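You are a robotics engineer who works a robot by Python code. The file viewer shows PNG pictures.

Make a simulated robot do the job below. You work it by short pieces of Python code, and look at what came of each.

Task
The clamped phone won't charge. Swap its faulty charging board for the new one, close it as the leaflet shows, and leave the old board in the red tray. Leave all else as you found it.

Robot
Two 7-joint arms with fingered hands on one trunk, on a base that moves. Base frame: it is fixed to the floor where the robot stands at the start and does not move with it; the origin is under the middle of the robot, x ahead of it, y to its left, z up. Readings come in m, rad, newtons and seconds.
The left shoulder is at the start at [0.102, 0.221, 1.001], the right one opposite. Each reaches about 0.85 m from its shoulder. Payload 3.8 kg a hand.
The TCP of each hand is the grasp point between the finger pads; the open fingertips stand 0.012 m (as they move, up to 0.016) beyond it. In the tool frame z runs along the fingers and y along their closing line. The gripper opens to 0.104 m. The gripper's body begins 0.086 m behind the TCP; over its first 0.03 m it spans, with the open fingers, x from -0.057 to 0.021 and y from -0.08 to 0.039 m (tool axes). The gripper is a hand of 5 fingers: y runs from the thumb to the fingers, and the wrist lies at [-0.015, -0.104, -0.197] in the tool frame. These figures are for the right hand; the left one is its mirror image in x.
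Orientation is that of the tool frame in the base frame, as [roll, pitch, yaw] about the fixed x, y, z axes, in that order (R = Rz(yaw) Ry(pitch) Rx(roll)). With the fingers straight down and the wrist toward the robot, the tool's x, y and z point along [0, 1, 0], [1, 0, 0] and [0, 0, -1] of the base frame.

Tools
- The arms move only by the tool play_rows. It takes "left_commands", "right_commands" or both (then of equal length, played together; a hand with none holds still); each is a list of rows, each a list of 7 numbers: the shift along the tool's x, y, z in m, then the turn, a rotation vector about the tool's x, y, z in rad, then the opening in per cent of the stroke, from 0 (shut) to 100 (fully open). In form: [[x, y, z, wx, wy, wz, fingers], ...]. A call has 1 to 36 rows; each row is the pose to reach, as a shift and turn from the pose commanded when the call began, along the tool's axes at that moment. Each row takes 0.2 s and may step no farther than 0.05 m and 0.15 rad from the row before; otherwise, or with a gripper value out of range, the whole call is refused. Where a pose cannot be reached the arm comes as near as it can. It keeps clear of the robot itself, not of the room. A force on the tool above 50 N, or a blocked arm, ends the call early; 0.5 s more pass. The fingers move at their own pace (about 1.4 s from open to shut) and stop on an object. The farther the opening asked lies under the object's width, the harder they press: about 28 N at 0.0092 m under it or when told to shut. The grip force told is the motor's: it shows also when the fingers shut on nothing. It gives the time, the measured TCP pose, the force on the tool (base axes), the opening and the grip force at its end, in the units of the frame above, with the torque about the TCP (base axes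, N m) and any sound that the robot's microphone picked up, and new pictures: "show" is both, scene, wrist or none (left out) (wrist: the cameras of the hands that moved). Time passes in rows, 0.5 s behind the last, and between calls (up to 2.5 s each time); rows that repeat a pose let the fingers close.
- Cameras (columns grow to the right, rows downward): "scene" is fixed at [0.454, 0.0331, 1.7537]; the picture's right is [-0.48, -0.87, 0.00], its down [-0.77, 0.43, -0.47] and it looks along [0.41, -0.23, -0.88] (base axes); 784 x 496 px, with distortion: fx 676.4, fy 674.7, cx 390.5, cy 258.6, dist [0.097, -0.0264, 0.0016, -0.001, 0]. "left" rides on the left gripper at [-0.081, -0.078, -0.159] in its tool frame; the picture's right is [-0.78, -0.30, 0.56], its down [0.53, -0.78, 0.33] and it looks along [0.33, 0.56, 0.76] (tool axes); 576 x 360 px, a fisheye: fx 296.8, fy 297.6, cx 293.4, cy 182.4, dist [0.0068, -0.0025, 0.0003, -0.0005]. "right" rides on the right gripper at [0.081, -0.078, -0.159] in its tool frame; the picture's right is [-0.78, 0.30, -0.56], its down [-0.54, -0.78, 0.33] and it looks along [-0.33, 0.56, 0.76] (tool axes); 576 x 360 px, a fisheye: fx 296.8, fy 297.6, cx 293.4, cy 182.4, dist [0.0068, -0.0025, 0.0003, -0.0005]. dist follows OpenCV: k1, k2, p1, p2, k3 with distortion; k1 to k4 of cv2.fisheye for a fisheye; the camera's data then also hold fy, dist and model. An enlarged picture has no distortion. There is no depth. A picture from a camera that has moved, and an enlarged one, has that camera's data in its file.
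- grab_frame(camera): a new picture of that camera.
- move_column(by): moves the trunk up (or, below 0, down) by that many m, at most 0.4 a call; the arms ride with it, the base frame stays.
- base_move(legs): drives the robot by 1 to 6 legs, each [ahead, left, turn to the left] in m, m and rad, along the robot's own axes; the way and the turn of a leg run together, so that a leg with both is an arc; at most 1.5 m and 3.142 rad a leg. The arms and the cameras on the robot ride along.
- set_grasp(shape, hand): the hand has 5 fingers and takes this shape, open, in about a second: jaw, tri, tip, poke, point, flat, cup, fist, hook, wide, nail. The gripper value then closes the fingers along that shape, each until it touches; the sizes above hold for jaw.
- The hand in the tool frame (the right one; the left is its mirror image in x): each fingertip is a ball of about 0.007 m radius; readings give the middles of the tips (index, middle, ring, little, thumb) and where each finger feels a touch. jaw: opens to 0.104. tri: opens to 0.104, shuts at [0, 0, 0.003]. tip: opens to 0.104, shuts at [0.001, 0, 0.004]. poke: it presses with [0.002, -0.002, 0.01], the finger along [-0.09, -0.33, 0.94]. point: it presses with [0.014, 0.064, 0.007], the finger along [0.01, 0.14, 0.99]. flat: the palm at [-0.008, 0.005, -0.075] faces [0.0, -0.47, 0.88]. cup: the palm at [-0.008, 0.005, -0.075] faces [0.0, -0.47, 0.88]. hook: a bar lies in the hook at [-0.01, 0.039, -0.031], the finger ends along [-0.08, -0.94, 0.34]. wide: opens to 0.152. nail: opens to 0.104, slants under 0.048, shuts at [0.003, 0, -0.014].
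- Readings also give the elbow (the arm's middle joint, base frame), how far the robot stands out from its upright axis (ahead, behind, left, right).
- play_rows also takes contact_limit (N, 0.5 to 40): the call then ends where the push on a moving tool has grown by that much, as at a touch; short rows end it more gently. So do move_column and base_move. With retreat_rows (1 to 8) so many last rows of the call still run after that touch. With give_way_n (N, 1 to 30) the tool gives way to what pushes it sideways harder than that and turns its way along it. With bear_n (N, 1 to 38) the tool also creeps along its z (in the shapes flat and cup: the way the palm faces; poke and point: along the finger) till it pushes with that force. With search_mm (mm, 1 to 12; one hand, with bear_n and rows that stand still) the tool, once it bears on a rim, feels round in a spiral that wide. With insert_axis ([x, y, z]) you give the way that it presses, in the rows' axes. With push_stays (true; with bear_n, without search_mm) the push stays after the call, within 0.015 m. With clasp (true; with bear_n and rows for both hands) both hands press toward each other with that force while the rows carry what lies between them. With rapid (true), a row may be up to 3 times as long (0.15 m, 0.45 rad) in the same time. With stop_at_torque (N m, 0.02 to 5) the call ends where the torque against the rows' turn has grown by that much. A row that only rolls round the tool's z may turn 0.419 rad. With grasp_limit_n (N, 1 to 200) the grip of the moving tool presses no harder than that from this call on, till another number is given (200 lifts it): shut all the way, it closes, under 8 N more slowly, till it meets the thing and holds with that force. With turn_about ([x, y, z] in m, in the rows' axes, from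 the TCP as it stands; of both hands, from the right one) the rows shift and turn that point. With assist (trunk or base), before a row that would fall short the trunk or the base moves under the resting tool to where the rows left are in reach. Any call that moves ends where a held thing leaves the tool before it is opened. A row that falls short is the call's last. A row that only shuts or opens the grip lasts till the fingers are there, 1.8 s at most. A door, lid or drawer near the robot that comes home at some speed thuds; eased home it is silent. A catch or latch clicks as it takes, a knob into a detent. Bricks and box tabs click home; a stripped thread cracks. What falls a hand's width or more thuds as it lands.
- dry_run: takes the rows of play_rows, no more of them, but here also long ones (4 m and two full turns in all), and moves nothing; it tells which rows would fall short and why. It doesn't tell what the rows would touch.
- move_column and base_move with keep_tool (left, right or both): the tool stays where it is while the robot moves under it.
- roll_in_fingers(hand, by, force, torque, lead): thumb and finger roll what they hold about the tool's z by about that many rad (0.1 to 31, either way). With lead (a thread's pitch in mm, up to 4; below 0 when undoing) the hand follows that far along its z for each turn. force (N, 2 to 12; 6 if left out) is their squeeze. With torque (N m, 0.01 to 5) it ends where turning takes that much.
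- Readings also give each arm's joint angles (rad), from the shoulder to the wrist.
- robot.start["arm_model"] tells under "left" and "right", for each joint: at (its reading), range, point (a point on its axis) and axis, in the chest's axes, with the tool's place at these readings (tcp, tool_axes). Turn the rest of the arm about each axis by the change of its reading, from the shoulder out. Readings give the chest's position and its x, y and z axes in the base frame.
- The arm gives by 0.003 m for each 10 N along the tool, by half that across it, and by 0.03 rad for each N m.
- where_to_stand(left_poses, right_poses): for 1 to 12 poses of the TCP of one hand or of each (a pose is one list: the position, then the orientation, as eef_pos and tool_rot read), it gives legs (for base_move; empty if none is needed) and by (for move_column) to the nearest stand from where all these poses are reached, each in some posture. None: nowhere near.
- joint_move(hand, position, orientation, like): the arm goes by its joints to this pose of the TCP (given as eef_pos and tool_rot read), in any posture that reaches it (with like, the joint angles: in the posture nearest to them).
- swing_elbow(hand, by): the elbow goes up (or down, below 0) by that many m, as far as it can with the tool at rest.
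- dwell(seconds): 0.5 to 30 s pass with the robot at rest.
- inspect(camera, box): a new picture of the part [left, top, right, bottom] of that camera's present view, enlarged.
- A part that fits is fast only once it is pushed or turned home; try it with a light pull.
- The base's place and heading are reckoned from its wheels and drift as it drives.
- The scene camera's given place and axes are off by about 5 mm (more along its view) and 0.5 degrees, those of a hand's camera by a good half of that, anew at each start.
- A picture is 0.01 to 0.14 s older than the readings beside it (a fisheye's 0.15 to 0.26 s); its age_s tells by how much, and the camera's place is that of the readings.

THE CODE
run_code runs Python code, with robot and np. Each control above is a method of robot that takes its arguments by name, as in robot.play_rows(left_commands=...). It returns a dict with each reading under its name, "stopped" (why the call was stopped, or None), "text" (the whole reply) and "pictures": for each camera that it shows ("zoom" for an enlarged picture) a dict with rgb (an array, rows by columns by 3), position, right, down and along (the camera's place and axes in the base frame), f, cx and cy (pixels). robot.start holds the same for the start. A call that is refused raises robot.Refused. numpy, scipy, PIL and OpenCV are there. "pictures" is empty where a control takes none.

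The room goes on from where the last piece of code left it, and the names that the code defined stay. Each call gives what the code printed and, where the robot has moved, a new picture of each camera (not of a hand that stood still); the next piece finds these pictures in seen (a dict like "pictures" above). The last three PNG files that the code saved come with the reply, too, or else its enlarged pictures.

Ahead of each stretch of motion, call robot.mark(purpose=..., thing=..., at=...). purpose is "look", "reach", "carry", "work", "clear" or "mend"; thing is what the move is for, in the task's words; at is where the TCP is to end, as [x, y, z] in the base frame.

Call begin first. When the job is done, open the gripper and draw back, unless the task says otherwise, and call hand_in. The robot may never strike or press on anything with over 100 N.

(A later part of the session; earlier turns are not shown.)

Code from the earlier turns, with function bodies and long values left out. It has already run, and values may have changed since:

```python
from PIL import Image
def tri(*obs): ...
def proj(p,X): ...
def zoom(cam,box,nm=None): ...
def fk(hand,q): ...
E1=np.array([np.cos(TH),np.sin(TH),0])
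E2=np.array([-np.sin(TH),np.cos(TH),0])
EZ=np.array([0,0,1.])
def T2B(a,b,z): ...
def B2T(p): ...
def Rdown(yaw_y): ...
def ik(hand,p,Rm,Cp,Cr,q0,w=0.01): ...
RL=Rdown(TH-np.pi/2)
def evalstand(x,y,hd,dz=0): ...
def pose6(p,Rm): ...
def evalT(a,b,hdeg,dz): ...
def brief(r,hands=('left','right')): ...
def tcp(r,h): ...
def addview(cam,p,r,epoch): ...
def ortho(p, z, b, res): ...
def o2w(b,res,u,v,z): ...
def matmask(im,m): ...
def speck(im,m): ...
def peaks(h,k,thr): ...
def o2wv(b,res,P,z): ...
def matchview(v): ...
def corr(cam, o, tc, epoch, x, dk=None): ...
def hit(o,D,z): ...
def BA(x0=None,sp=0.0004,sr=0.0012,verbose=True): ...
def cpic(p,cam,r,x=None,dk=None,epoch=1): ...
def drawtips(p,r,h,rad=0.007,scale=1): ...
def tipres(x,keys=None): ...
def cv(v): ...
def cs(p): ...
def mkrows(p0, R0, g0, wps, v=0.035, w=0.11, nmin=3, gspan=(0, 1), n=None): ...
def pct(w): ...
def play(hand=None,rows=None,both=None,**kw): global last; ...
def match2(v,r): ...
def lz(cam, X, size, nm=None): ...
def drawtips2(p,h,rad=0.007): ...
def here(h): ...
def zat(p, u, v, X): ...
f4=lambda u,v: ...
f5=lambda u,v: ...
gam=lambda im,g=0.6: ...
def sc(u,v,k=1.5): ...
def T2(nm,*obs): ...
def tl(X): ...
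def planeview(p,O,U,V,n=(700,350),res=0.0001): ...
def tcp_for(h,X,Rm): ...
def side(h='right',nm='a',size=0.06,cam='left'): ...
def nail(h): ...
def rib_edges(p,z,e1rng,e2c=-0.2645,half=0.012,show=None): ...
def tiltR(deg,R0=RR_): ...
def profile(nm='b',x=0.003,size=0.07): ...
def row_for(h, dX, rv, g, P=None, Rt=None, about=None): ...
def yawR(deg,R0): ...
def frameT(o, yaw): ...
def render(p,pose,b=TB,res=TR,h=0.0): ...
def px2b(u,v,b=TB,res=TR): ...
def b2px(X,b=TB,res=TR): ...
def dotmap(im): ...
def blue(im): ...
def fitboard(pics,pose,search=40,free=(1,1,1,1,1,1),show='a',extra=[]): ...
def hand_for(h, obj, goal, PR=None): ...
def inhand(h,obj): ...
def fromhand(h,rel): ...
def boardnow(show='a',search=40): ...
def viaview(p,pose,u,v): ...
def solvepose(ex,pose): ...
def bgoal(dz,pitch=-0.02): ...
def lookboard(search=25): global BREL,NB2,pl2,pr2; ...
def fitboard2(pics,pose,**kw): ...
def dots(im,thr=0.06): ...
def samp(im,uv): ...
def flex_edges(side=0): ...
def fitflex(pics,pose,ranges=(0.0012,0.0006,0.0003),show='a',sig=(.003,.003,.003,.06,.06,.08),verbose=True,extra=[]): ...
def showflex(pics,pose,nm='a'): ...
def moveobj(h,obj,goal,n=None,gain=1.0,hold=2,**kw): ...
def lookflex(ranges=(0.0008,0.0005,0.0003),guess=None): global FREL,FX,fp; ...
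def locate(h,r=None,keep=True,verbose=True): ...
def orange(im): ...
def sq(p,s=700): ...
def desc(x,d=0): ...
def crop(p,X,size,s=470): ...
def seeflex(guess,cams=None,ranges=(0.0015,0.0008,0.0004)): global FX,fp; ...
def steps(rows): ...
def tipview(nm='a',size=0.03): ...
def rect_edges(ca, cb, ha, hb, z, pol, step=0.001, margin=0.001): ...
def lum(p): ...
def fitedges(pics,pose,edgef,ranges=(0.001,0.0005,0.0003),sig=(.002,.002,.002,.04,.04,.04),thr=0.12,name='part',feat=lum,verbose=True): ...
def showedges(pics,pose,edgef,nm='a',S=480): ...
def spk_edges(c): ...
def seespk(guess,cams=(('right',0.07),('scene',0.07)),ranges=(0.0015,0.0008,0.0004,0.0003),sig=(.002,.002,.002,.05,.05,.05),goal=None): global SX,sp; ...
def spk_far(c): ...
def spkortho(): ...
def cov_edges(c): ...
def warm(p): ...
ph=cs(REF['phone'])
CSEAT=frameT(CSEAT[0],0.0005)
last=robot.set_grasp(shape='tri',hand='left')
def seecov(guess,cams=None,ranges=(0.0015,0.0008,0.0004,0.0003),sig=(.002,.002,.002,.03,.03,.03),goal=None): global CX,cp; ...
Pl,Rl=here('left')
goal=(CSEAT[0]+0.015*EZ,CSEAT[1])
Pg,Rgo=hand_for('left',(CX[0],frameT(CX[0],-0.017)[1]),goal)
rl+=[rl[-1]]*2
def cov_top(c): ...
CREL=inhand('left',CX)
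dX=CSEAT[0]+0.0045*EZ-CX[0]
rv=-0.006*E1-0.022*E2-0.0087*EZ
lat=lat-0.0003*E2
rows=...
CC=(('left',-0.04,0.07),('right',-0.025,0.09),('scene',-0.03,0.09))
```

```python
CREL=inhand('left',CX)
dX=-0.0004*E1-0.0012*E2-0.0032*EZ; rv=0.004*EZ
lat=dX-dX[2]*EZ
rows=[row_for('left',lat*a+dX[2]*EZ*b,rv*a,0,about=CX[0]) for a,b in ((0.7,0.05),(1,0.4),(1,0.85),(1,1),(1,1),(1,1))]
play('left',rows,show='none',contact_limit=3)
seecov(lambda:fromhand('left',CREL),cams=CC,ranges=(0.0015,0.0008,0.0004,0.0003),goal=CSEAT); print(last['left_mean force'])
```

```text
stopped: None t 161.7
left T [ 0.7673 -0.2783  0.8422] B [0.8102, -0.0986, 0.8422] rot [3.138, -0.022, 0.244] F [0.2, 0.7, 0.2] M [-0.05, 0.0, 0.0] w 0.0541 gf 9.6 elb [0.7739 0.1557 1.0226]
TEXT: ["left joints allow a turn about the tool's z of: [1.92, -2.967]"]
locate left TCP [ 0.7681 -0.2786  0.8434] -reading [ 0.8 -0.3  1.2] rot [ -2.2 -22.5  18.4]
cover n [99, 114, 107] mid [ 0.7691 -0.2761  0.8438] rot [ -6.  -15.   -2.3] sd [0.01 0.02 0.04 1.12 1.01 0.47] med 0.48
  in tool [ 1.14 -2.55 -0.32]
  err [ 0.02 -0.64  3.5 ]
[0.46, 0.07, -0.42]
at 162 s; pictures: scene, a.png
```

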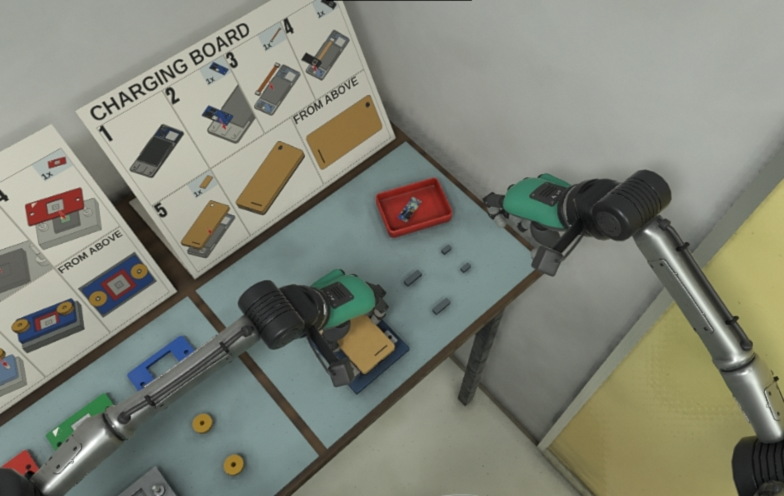

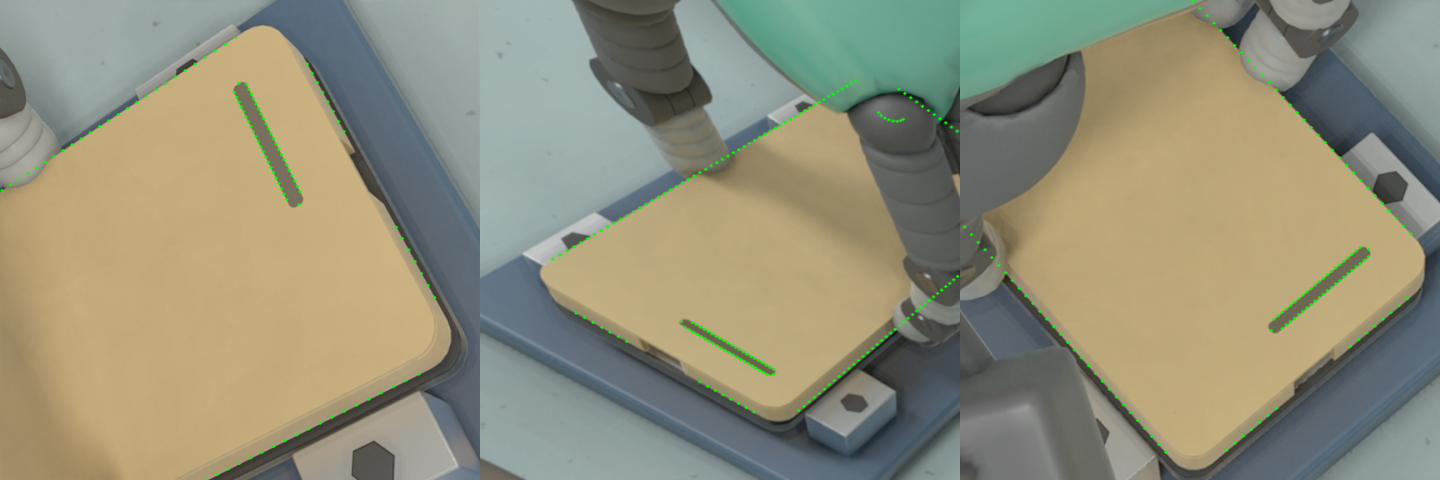

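```python
CREL=inhand('left',CX)
dX=0.0003*E2-0.002*EZ; rv=0.008*E2+0.002*EZ+0.004*E1
lat=dX-dX[2]*EZ
rows=[row_for('left',lat*a+dX[2]*EZ*b,rv*a,0,about=CX[0]) for a,b in ((0.8,0.0),(1,0.35),(1,0.8),(1,1),(1,1),(1,1))]
play('left',rows,show='none',contact_limit=3)
seecov(lambda:fromhand('left',CREL),cams=CC,ranges=(0.0015,0.0008,0.0004,0.0003),goal=CSEAT); print(last['left_mean force'],last['left_touch'])
```

```text
stopped: None t 163.1
left T [ 0.7679 -0.2783  0.8402] B [0.8108, -0.0984, 0.8402] rot [3.137, -0.008, 0.244] F [-1.5, -0.6, -1.1] M [0.01, -0.01, 0.0] w 0.0541 gf 9.6 elb [0.7747 0.1558 1.022 ]
TEXT: ["left joints allow a turn about the tool's z of: [1.745, -2.967]"]
locate left TCP [ 0.7682 -0.2779  0.8413] -reading [0.3 0.4 1.1] rot [-2.6 -9.8 18.4]
cover n [98, 107, 107] mid [ 0.7693 -0.2753  0.8417] rot [-6.5 -2.1 -2. ] sd [0.01 0.02 0.04 1.13 1.   0.47] med 0.35
  in tool [ 1.15 -2.58 -0.38]
  err [0.13 0.18 1.38]
[-0.38, -0.01, 0.45] [[-0.0094, 0.0278, 0.0043], [0.008, 0.0287, 0.0031], None, None, [0.0005, -0.032, 0.0034]]
at 163 s; pictures: scene, a.png
```

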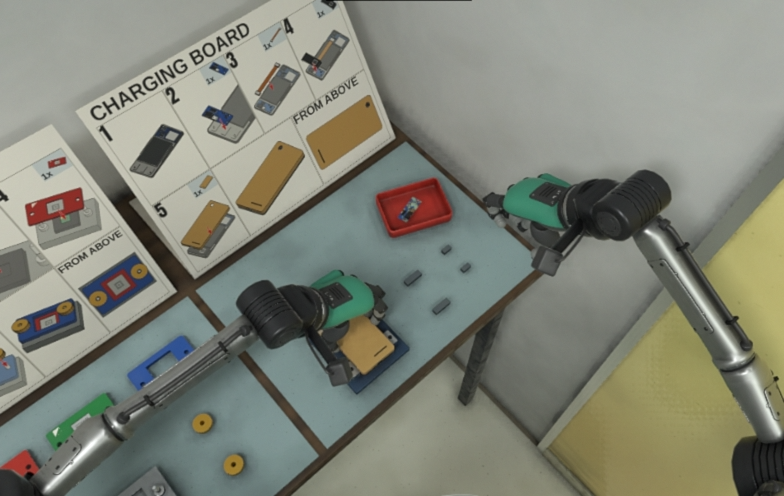

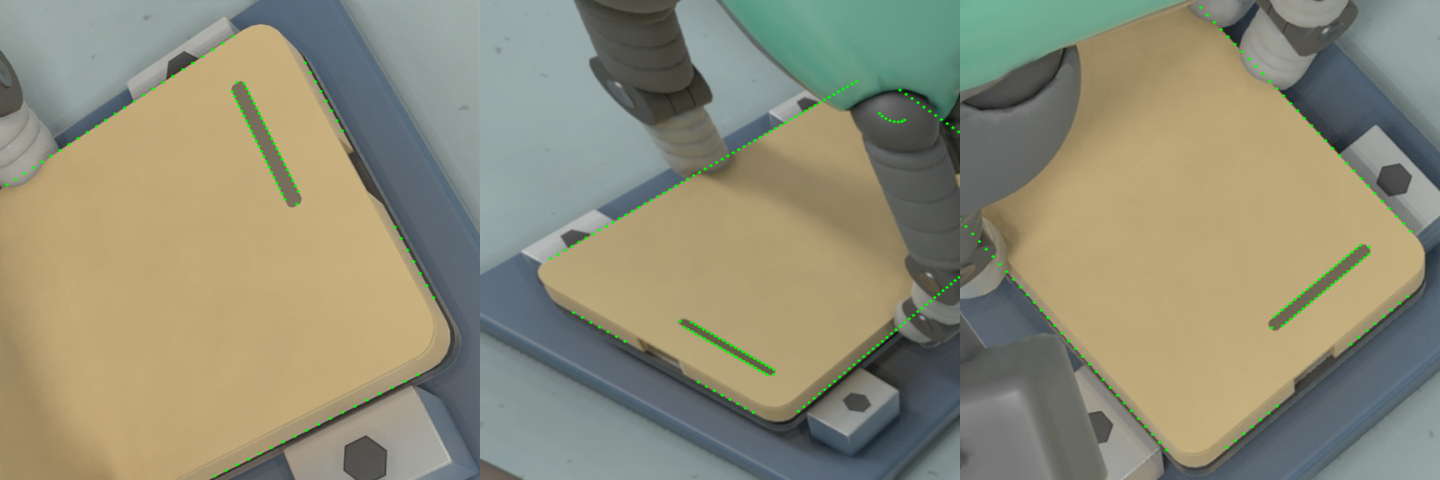

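```python
Pl,Rl=here('left')
robot.mark(purpose="work",thing="back cover",at=[float(x) for x in Pl-0.0014*EZ])
play('left',[[0,0,0,0,0,0,0]]*6,show='none',bear_n=12,grasp_limit_n=14)
seecov(CSEAT,cams=CC,ranges=(0.0015,0.0008,0.0004,0.0003),goal=CSEAT); print(last['left_mean force'],last['left_touch'])
```

```text
stopped: None t 164.5
left T [ 0.7674 -0.2789  0.8363] B [0.8105, -0.0991, 0.8363] rot [3.133, -0.011, 0.243] F [0.1, 3.1, 12.0] M [0.11, 0.05, -0.06] w 0.0537 gf 14.5 elb [0.7715 0.157  1.0169]
TEXT: ["left joints allow a turn about the tool's z of: [1.745, -2.967]", 'heard: snap']
locate left TCP [ 0.7679 -0.2786  0.8377] -reading [0.4 0.3 1.4] rot [ -8.7 -12.4  17.5]
cover n [98, 108, 108] mid [ 0.7691 -0.2754  0.8401] rot [-2.9  0.1  3.9] sd [0.01 0.02 0.04 1.15 1.08 0.5 ] med 0.46
  in tool [ 1.33 -3.14 -2.44]
  err [-0.02  0.03 -0.16]
[-0.33, 2.29, 9.29] [[-0.0079, 0.027, 0.0031], [0.0087, 0.0282, 0.0034], None, None, [-0.001, -0.0331, 0.0031]]
at 165 s; pictures: scene, left, a.png
```

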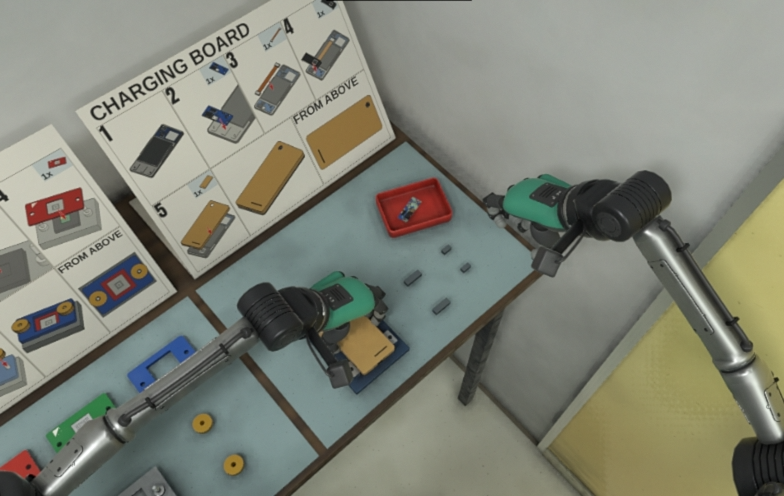

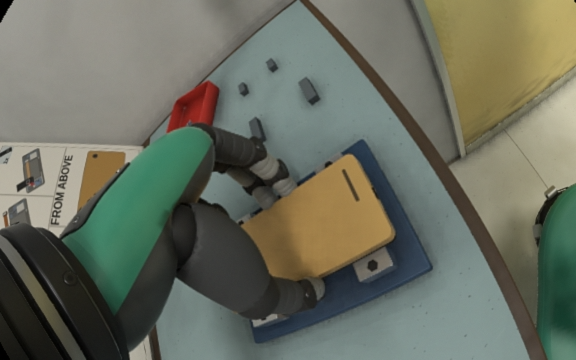

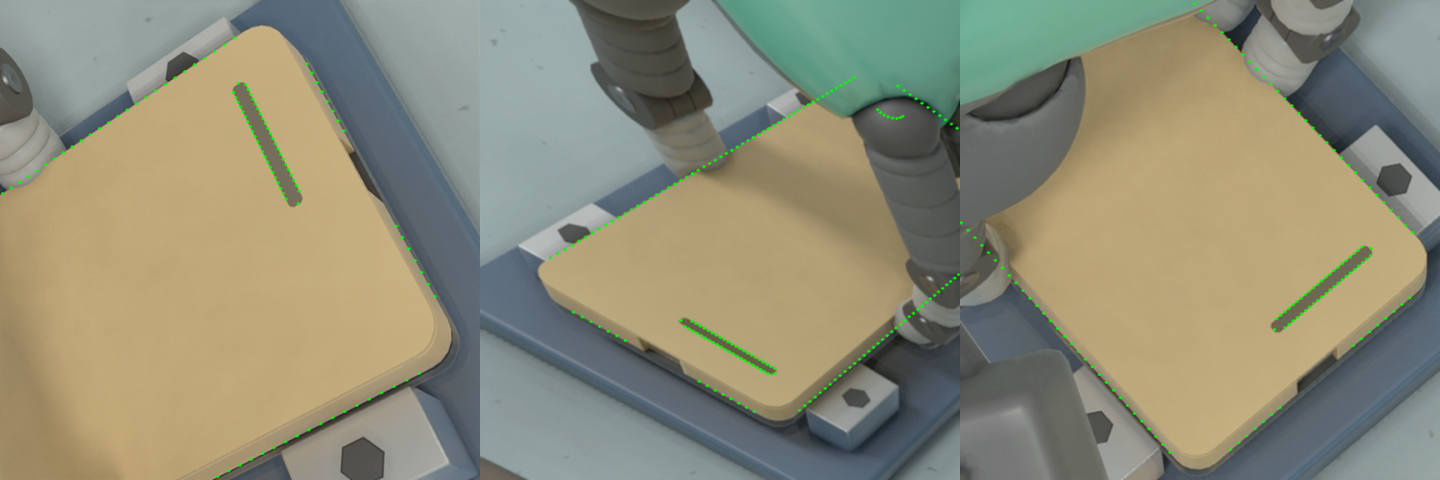

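```python
Pl,Rl=here('left')
LE=T2B(0.74,-0.12,0.96)
robot.mark(purpose="clear",thing="back cover",at=[float(x) for x in LE])
g1=pct(0.078)
r0=[*map(float,Rl.T@np.array([0,0.0005,0.003])),0,0,0,g1]
body=mkrows(Pl,Rl,g1,[(Pl+0.075*EZ,Rl,0),(LE,RL,100)],v=0.028,gspan=(0.3,1))
rl=[r0]*3+[[a+b for a,b in zip(r[:3],r0[:3])]+r[3:] for r in body]; rl+=[rl[-1]]
print([np.round(B2T(Pl+Rl@np.array(r[:3])),3).tolist() for r in rl[:8]])
play('left',rl,show='none')
seecov(CSEAT,cams=(('left',0,0.1),('right',0,0.11),('scene',0,0.15)),ranges=(0.0015,0.0008,0.0004,0.0003),goal=CSEAT)
o1,_=ortho(cp[2],0.8403,(0.700,0.840,-0.317,-0.234),0.00014); o2,_=ortho(ph,0.8403,(0.700,0.840,-0.317,-0.234),0.00014)
Image.fromarray(gam(np.hstack([o1,o2]),0.8)).save('b.png')
t1=lz('scene',T2B(0.876,-0.494,0.815),0.12); t2=lz('right',T2B(0.876,-0.494,0.815),0.10)
Image.fromarray(np.hstack([sq(t1,600),sq(t2,600)])).save('c.png')
```

```text
[[0.768, -0.278, 0.841], [0.768, -0.278, 0.841], [0.768, -0.278, 0.841], [0.768, -0.278, 0.848], [0.767, -0.274, 0.865], [0.765, -0.262, 0.885], [0.762, -0.246, 0.902], [0.759, -0.227, 0.917]]
stopped: None t 167.8
left T [ 0.7398 -0.1205  0.9563] B [0.7479, 0.049, 0.9563] rot [-3.139, -0.001, 0.231] F [0.5, 0.0, 0.4] M [0.0, -0.01, 0.0] w 0.0977 gf 0.2 elb [0.7648 0.3068 1.0756]
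TEXT: ["left joints allow a turn about the tool's z of: [3.316, -3.142]"]
locate left TCP [ 0.7392 -0.1214  0.9563] -reading [-0.6 -1.   0. ] rot [ 1.6 -0.8  4.7]
cover n [153, 156, 185] mid [ 0.7691 -0.2754  0.8402] rot [-1.4 -2.5  4.3] sd [0.01 0.01 0.02 0.64 0.3  0.28] med 0.6
  in tool [ 29.14 154.31 115.9 ]
  err [ 0.02  0.   -0.1 ]
at 186 s; pictures: scene, left, a.png, b.png, c.png
```

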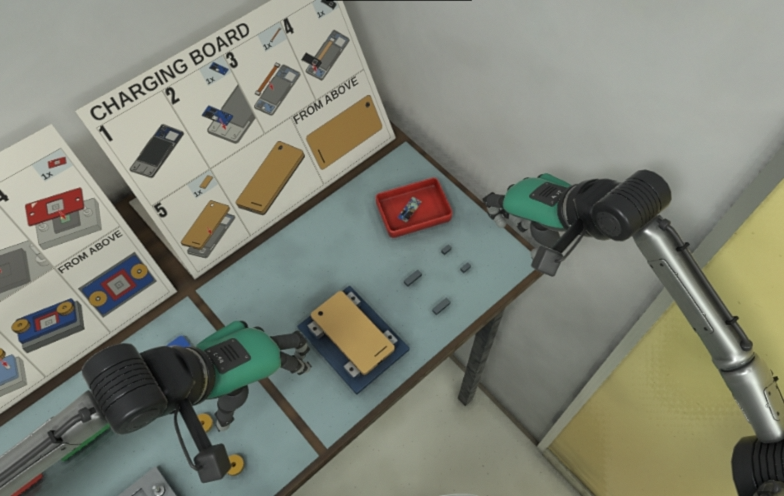

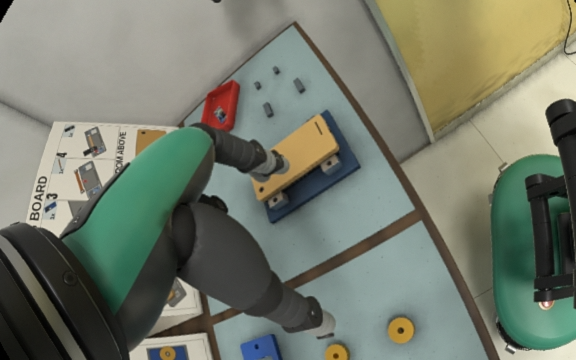

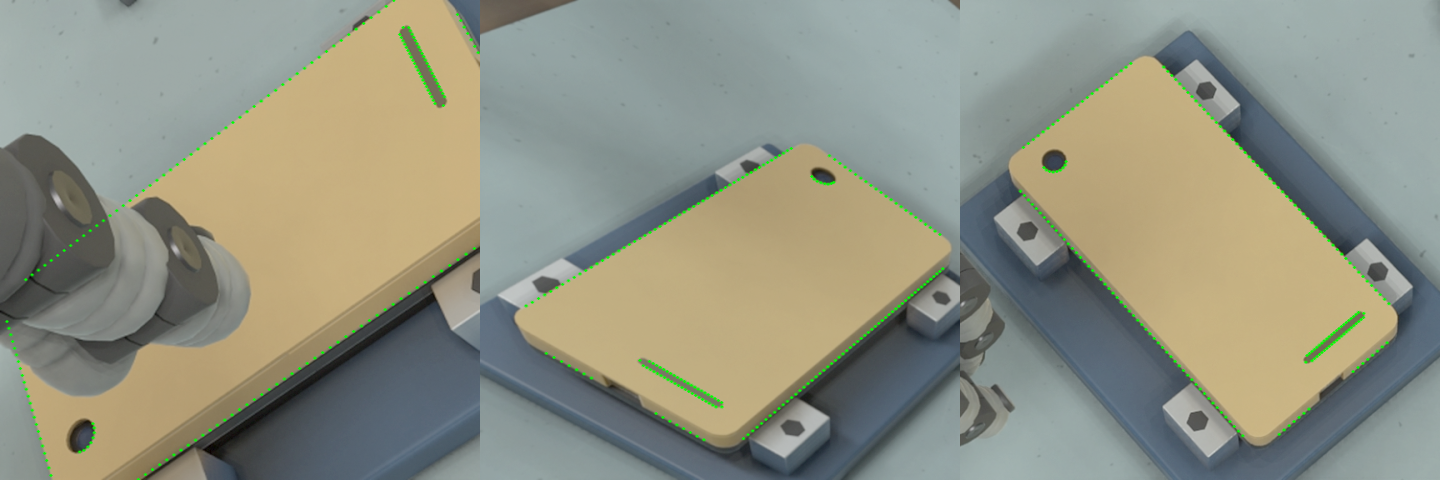

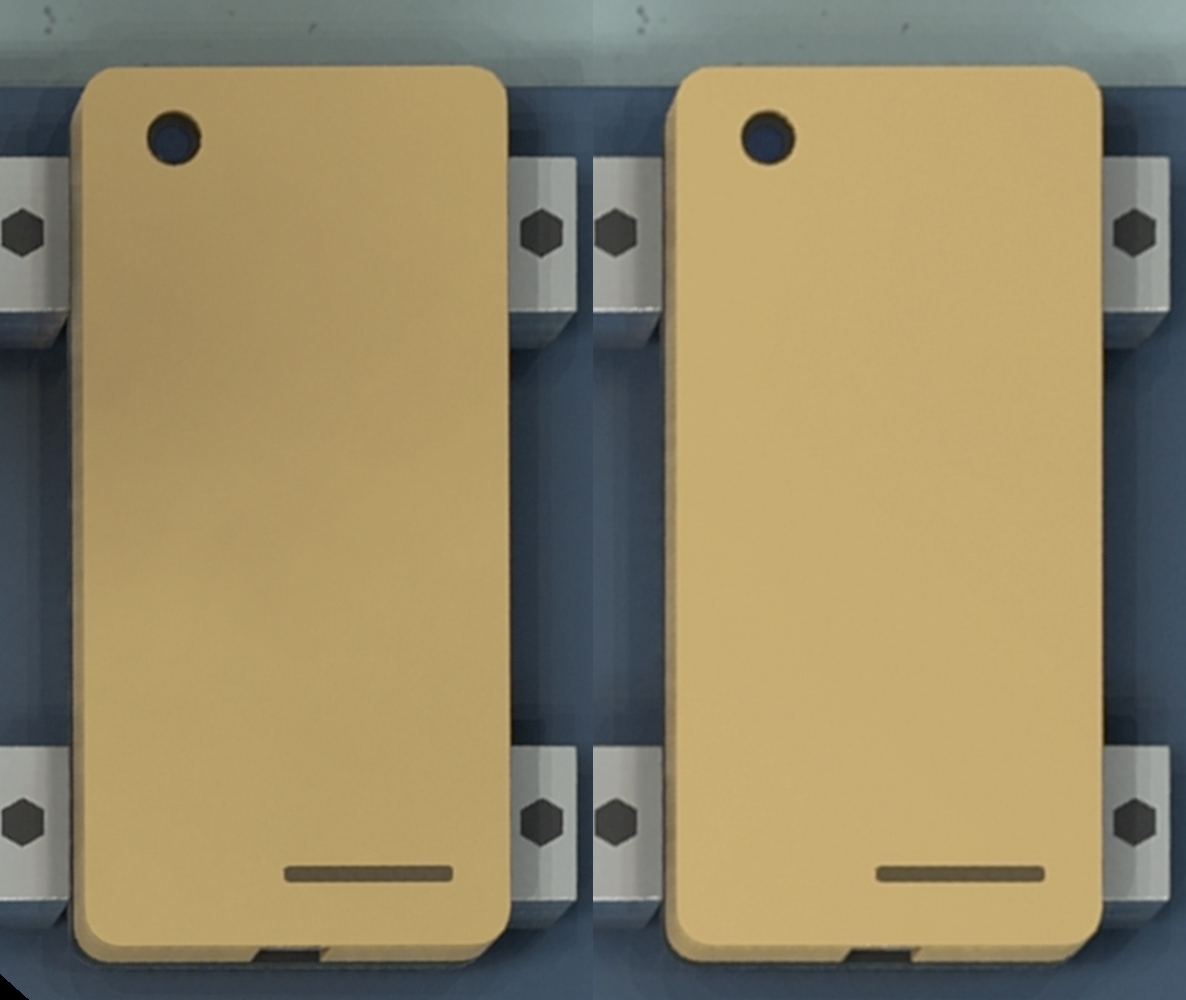

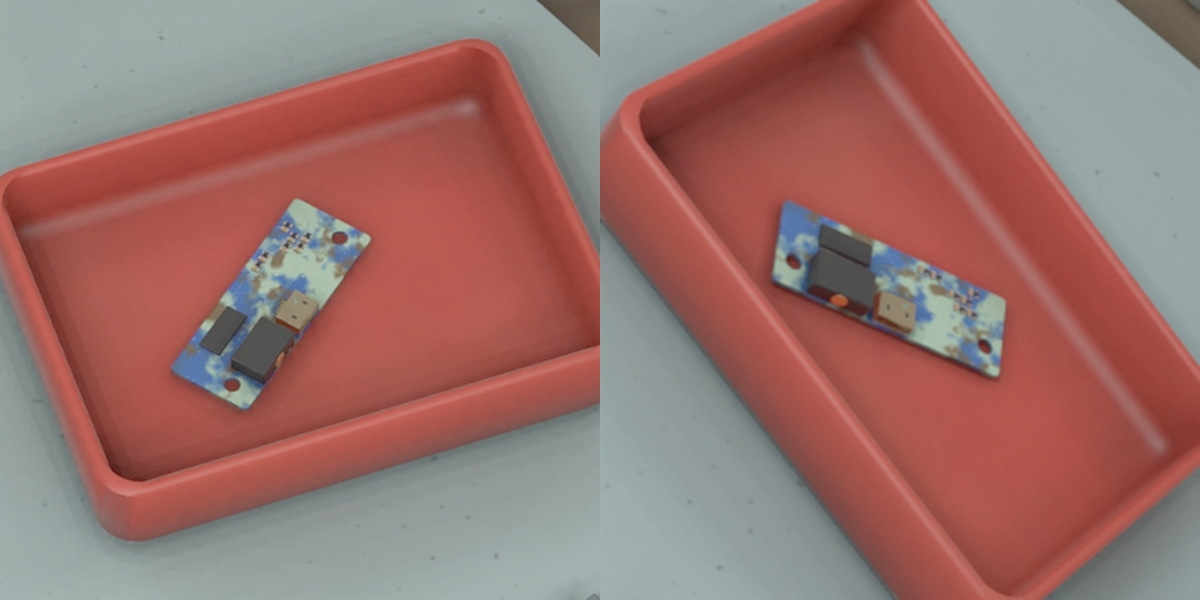

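```python
s0=robot.start['pictures']['scene']['rgb']; s1=robot.grab_frame(camera='scene')['pictures']['scene']['rgb']
Image.fromarray(np.vstack([s0,s1])).save('a.png')
```

```text
at 188 s; pictures: a.png
```

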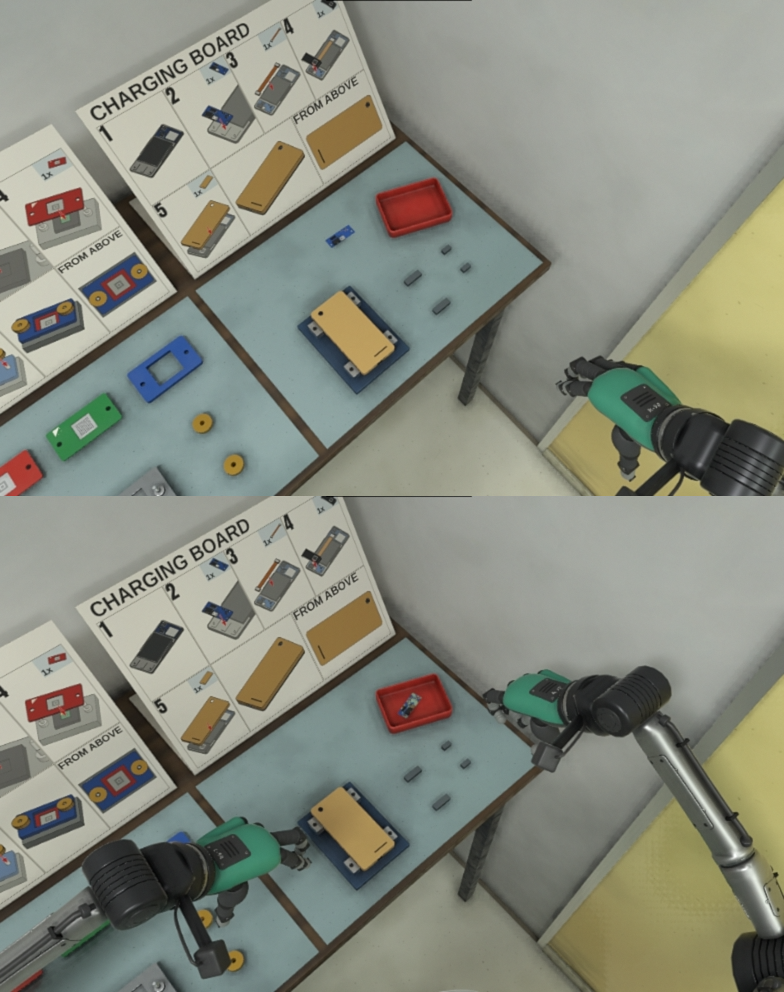

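Request:
hand_in()

```text
Handed in.
```

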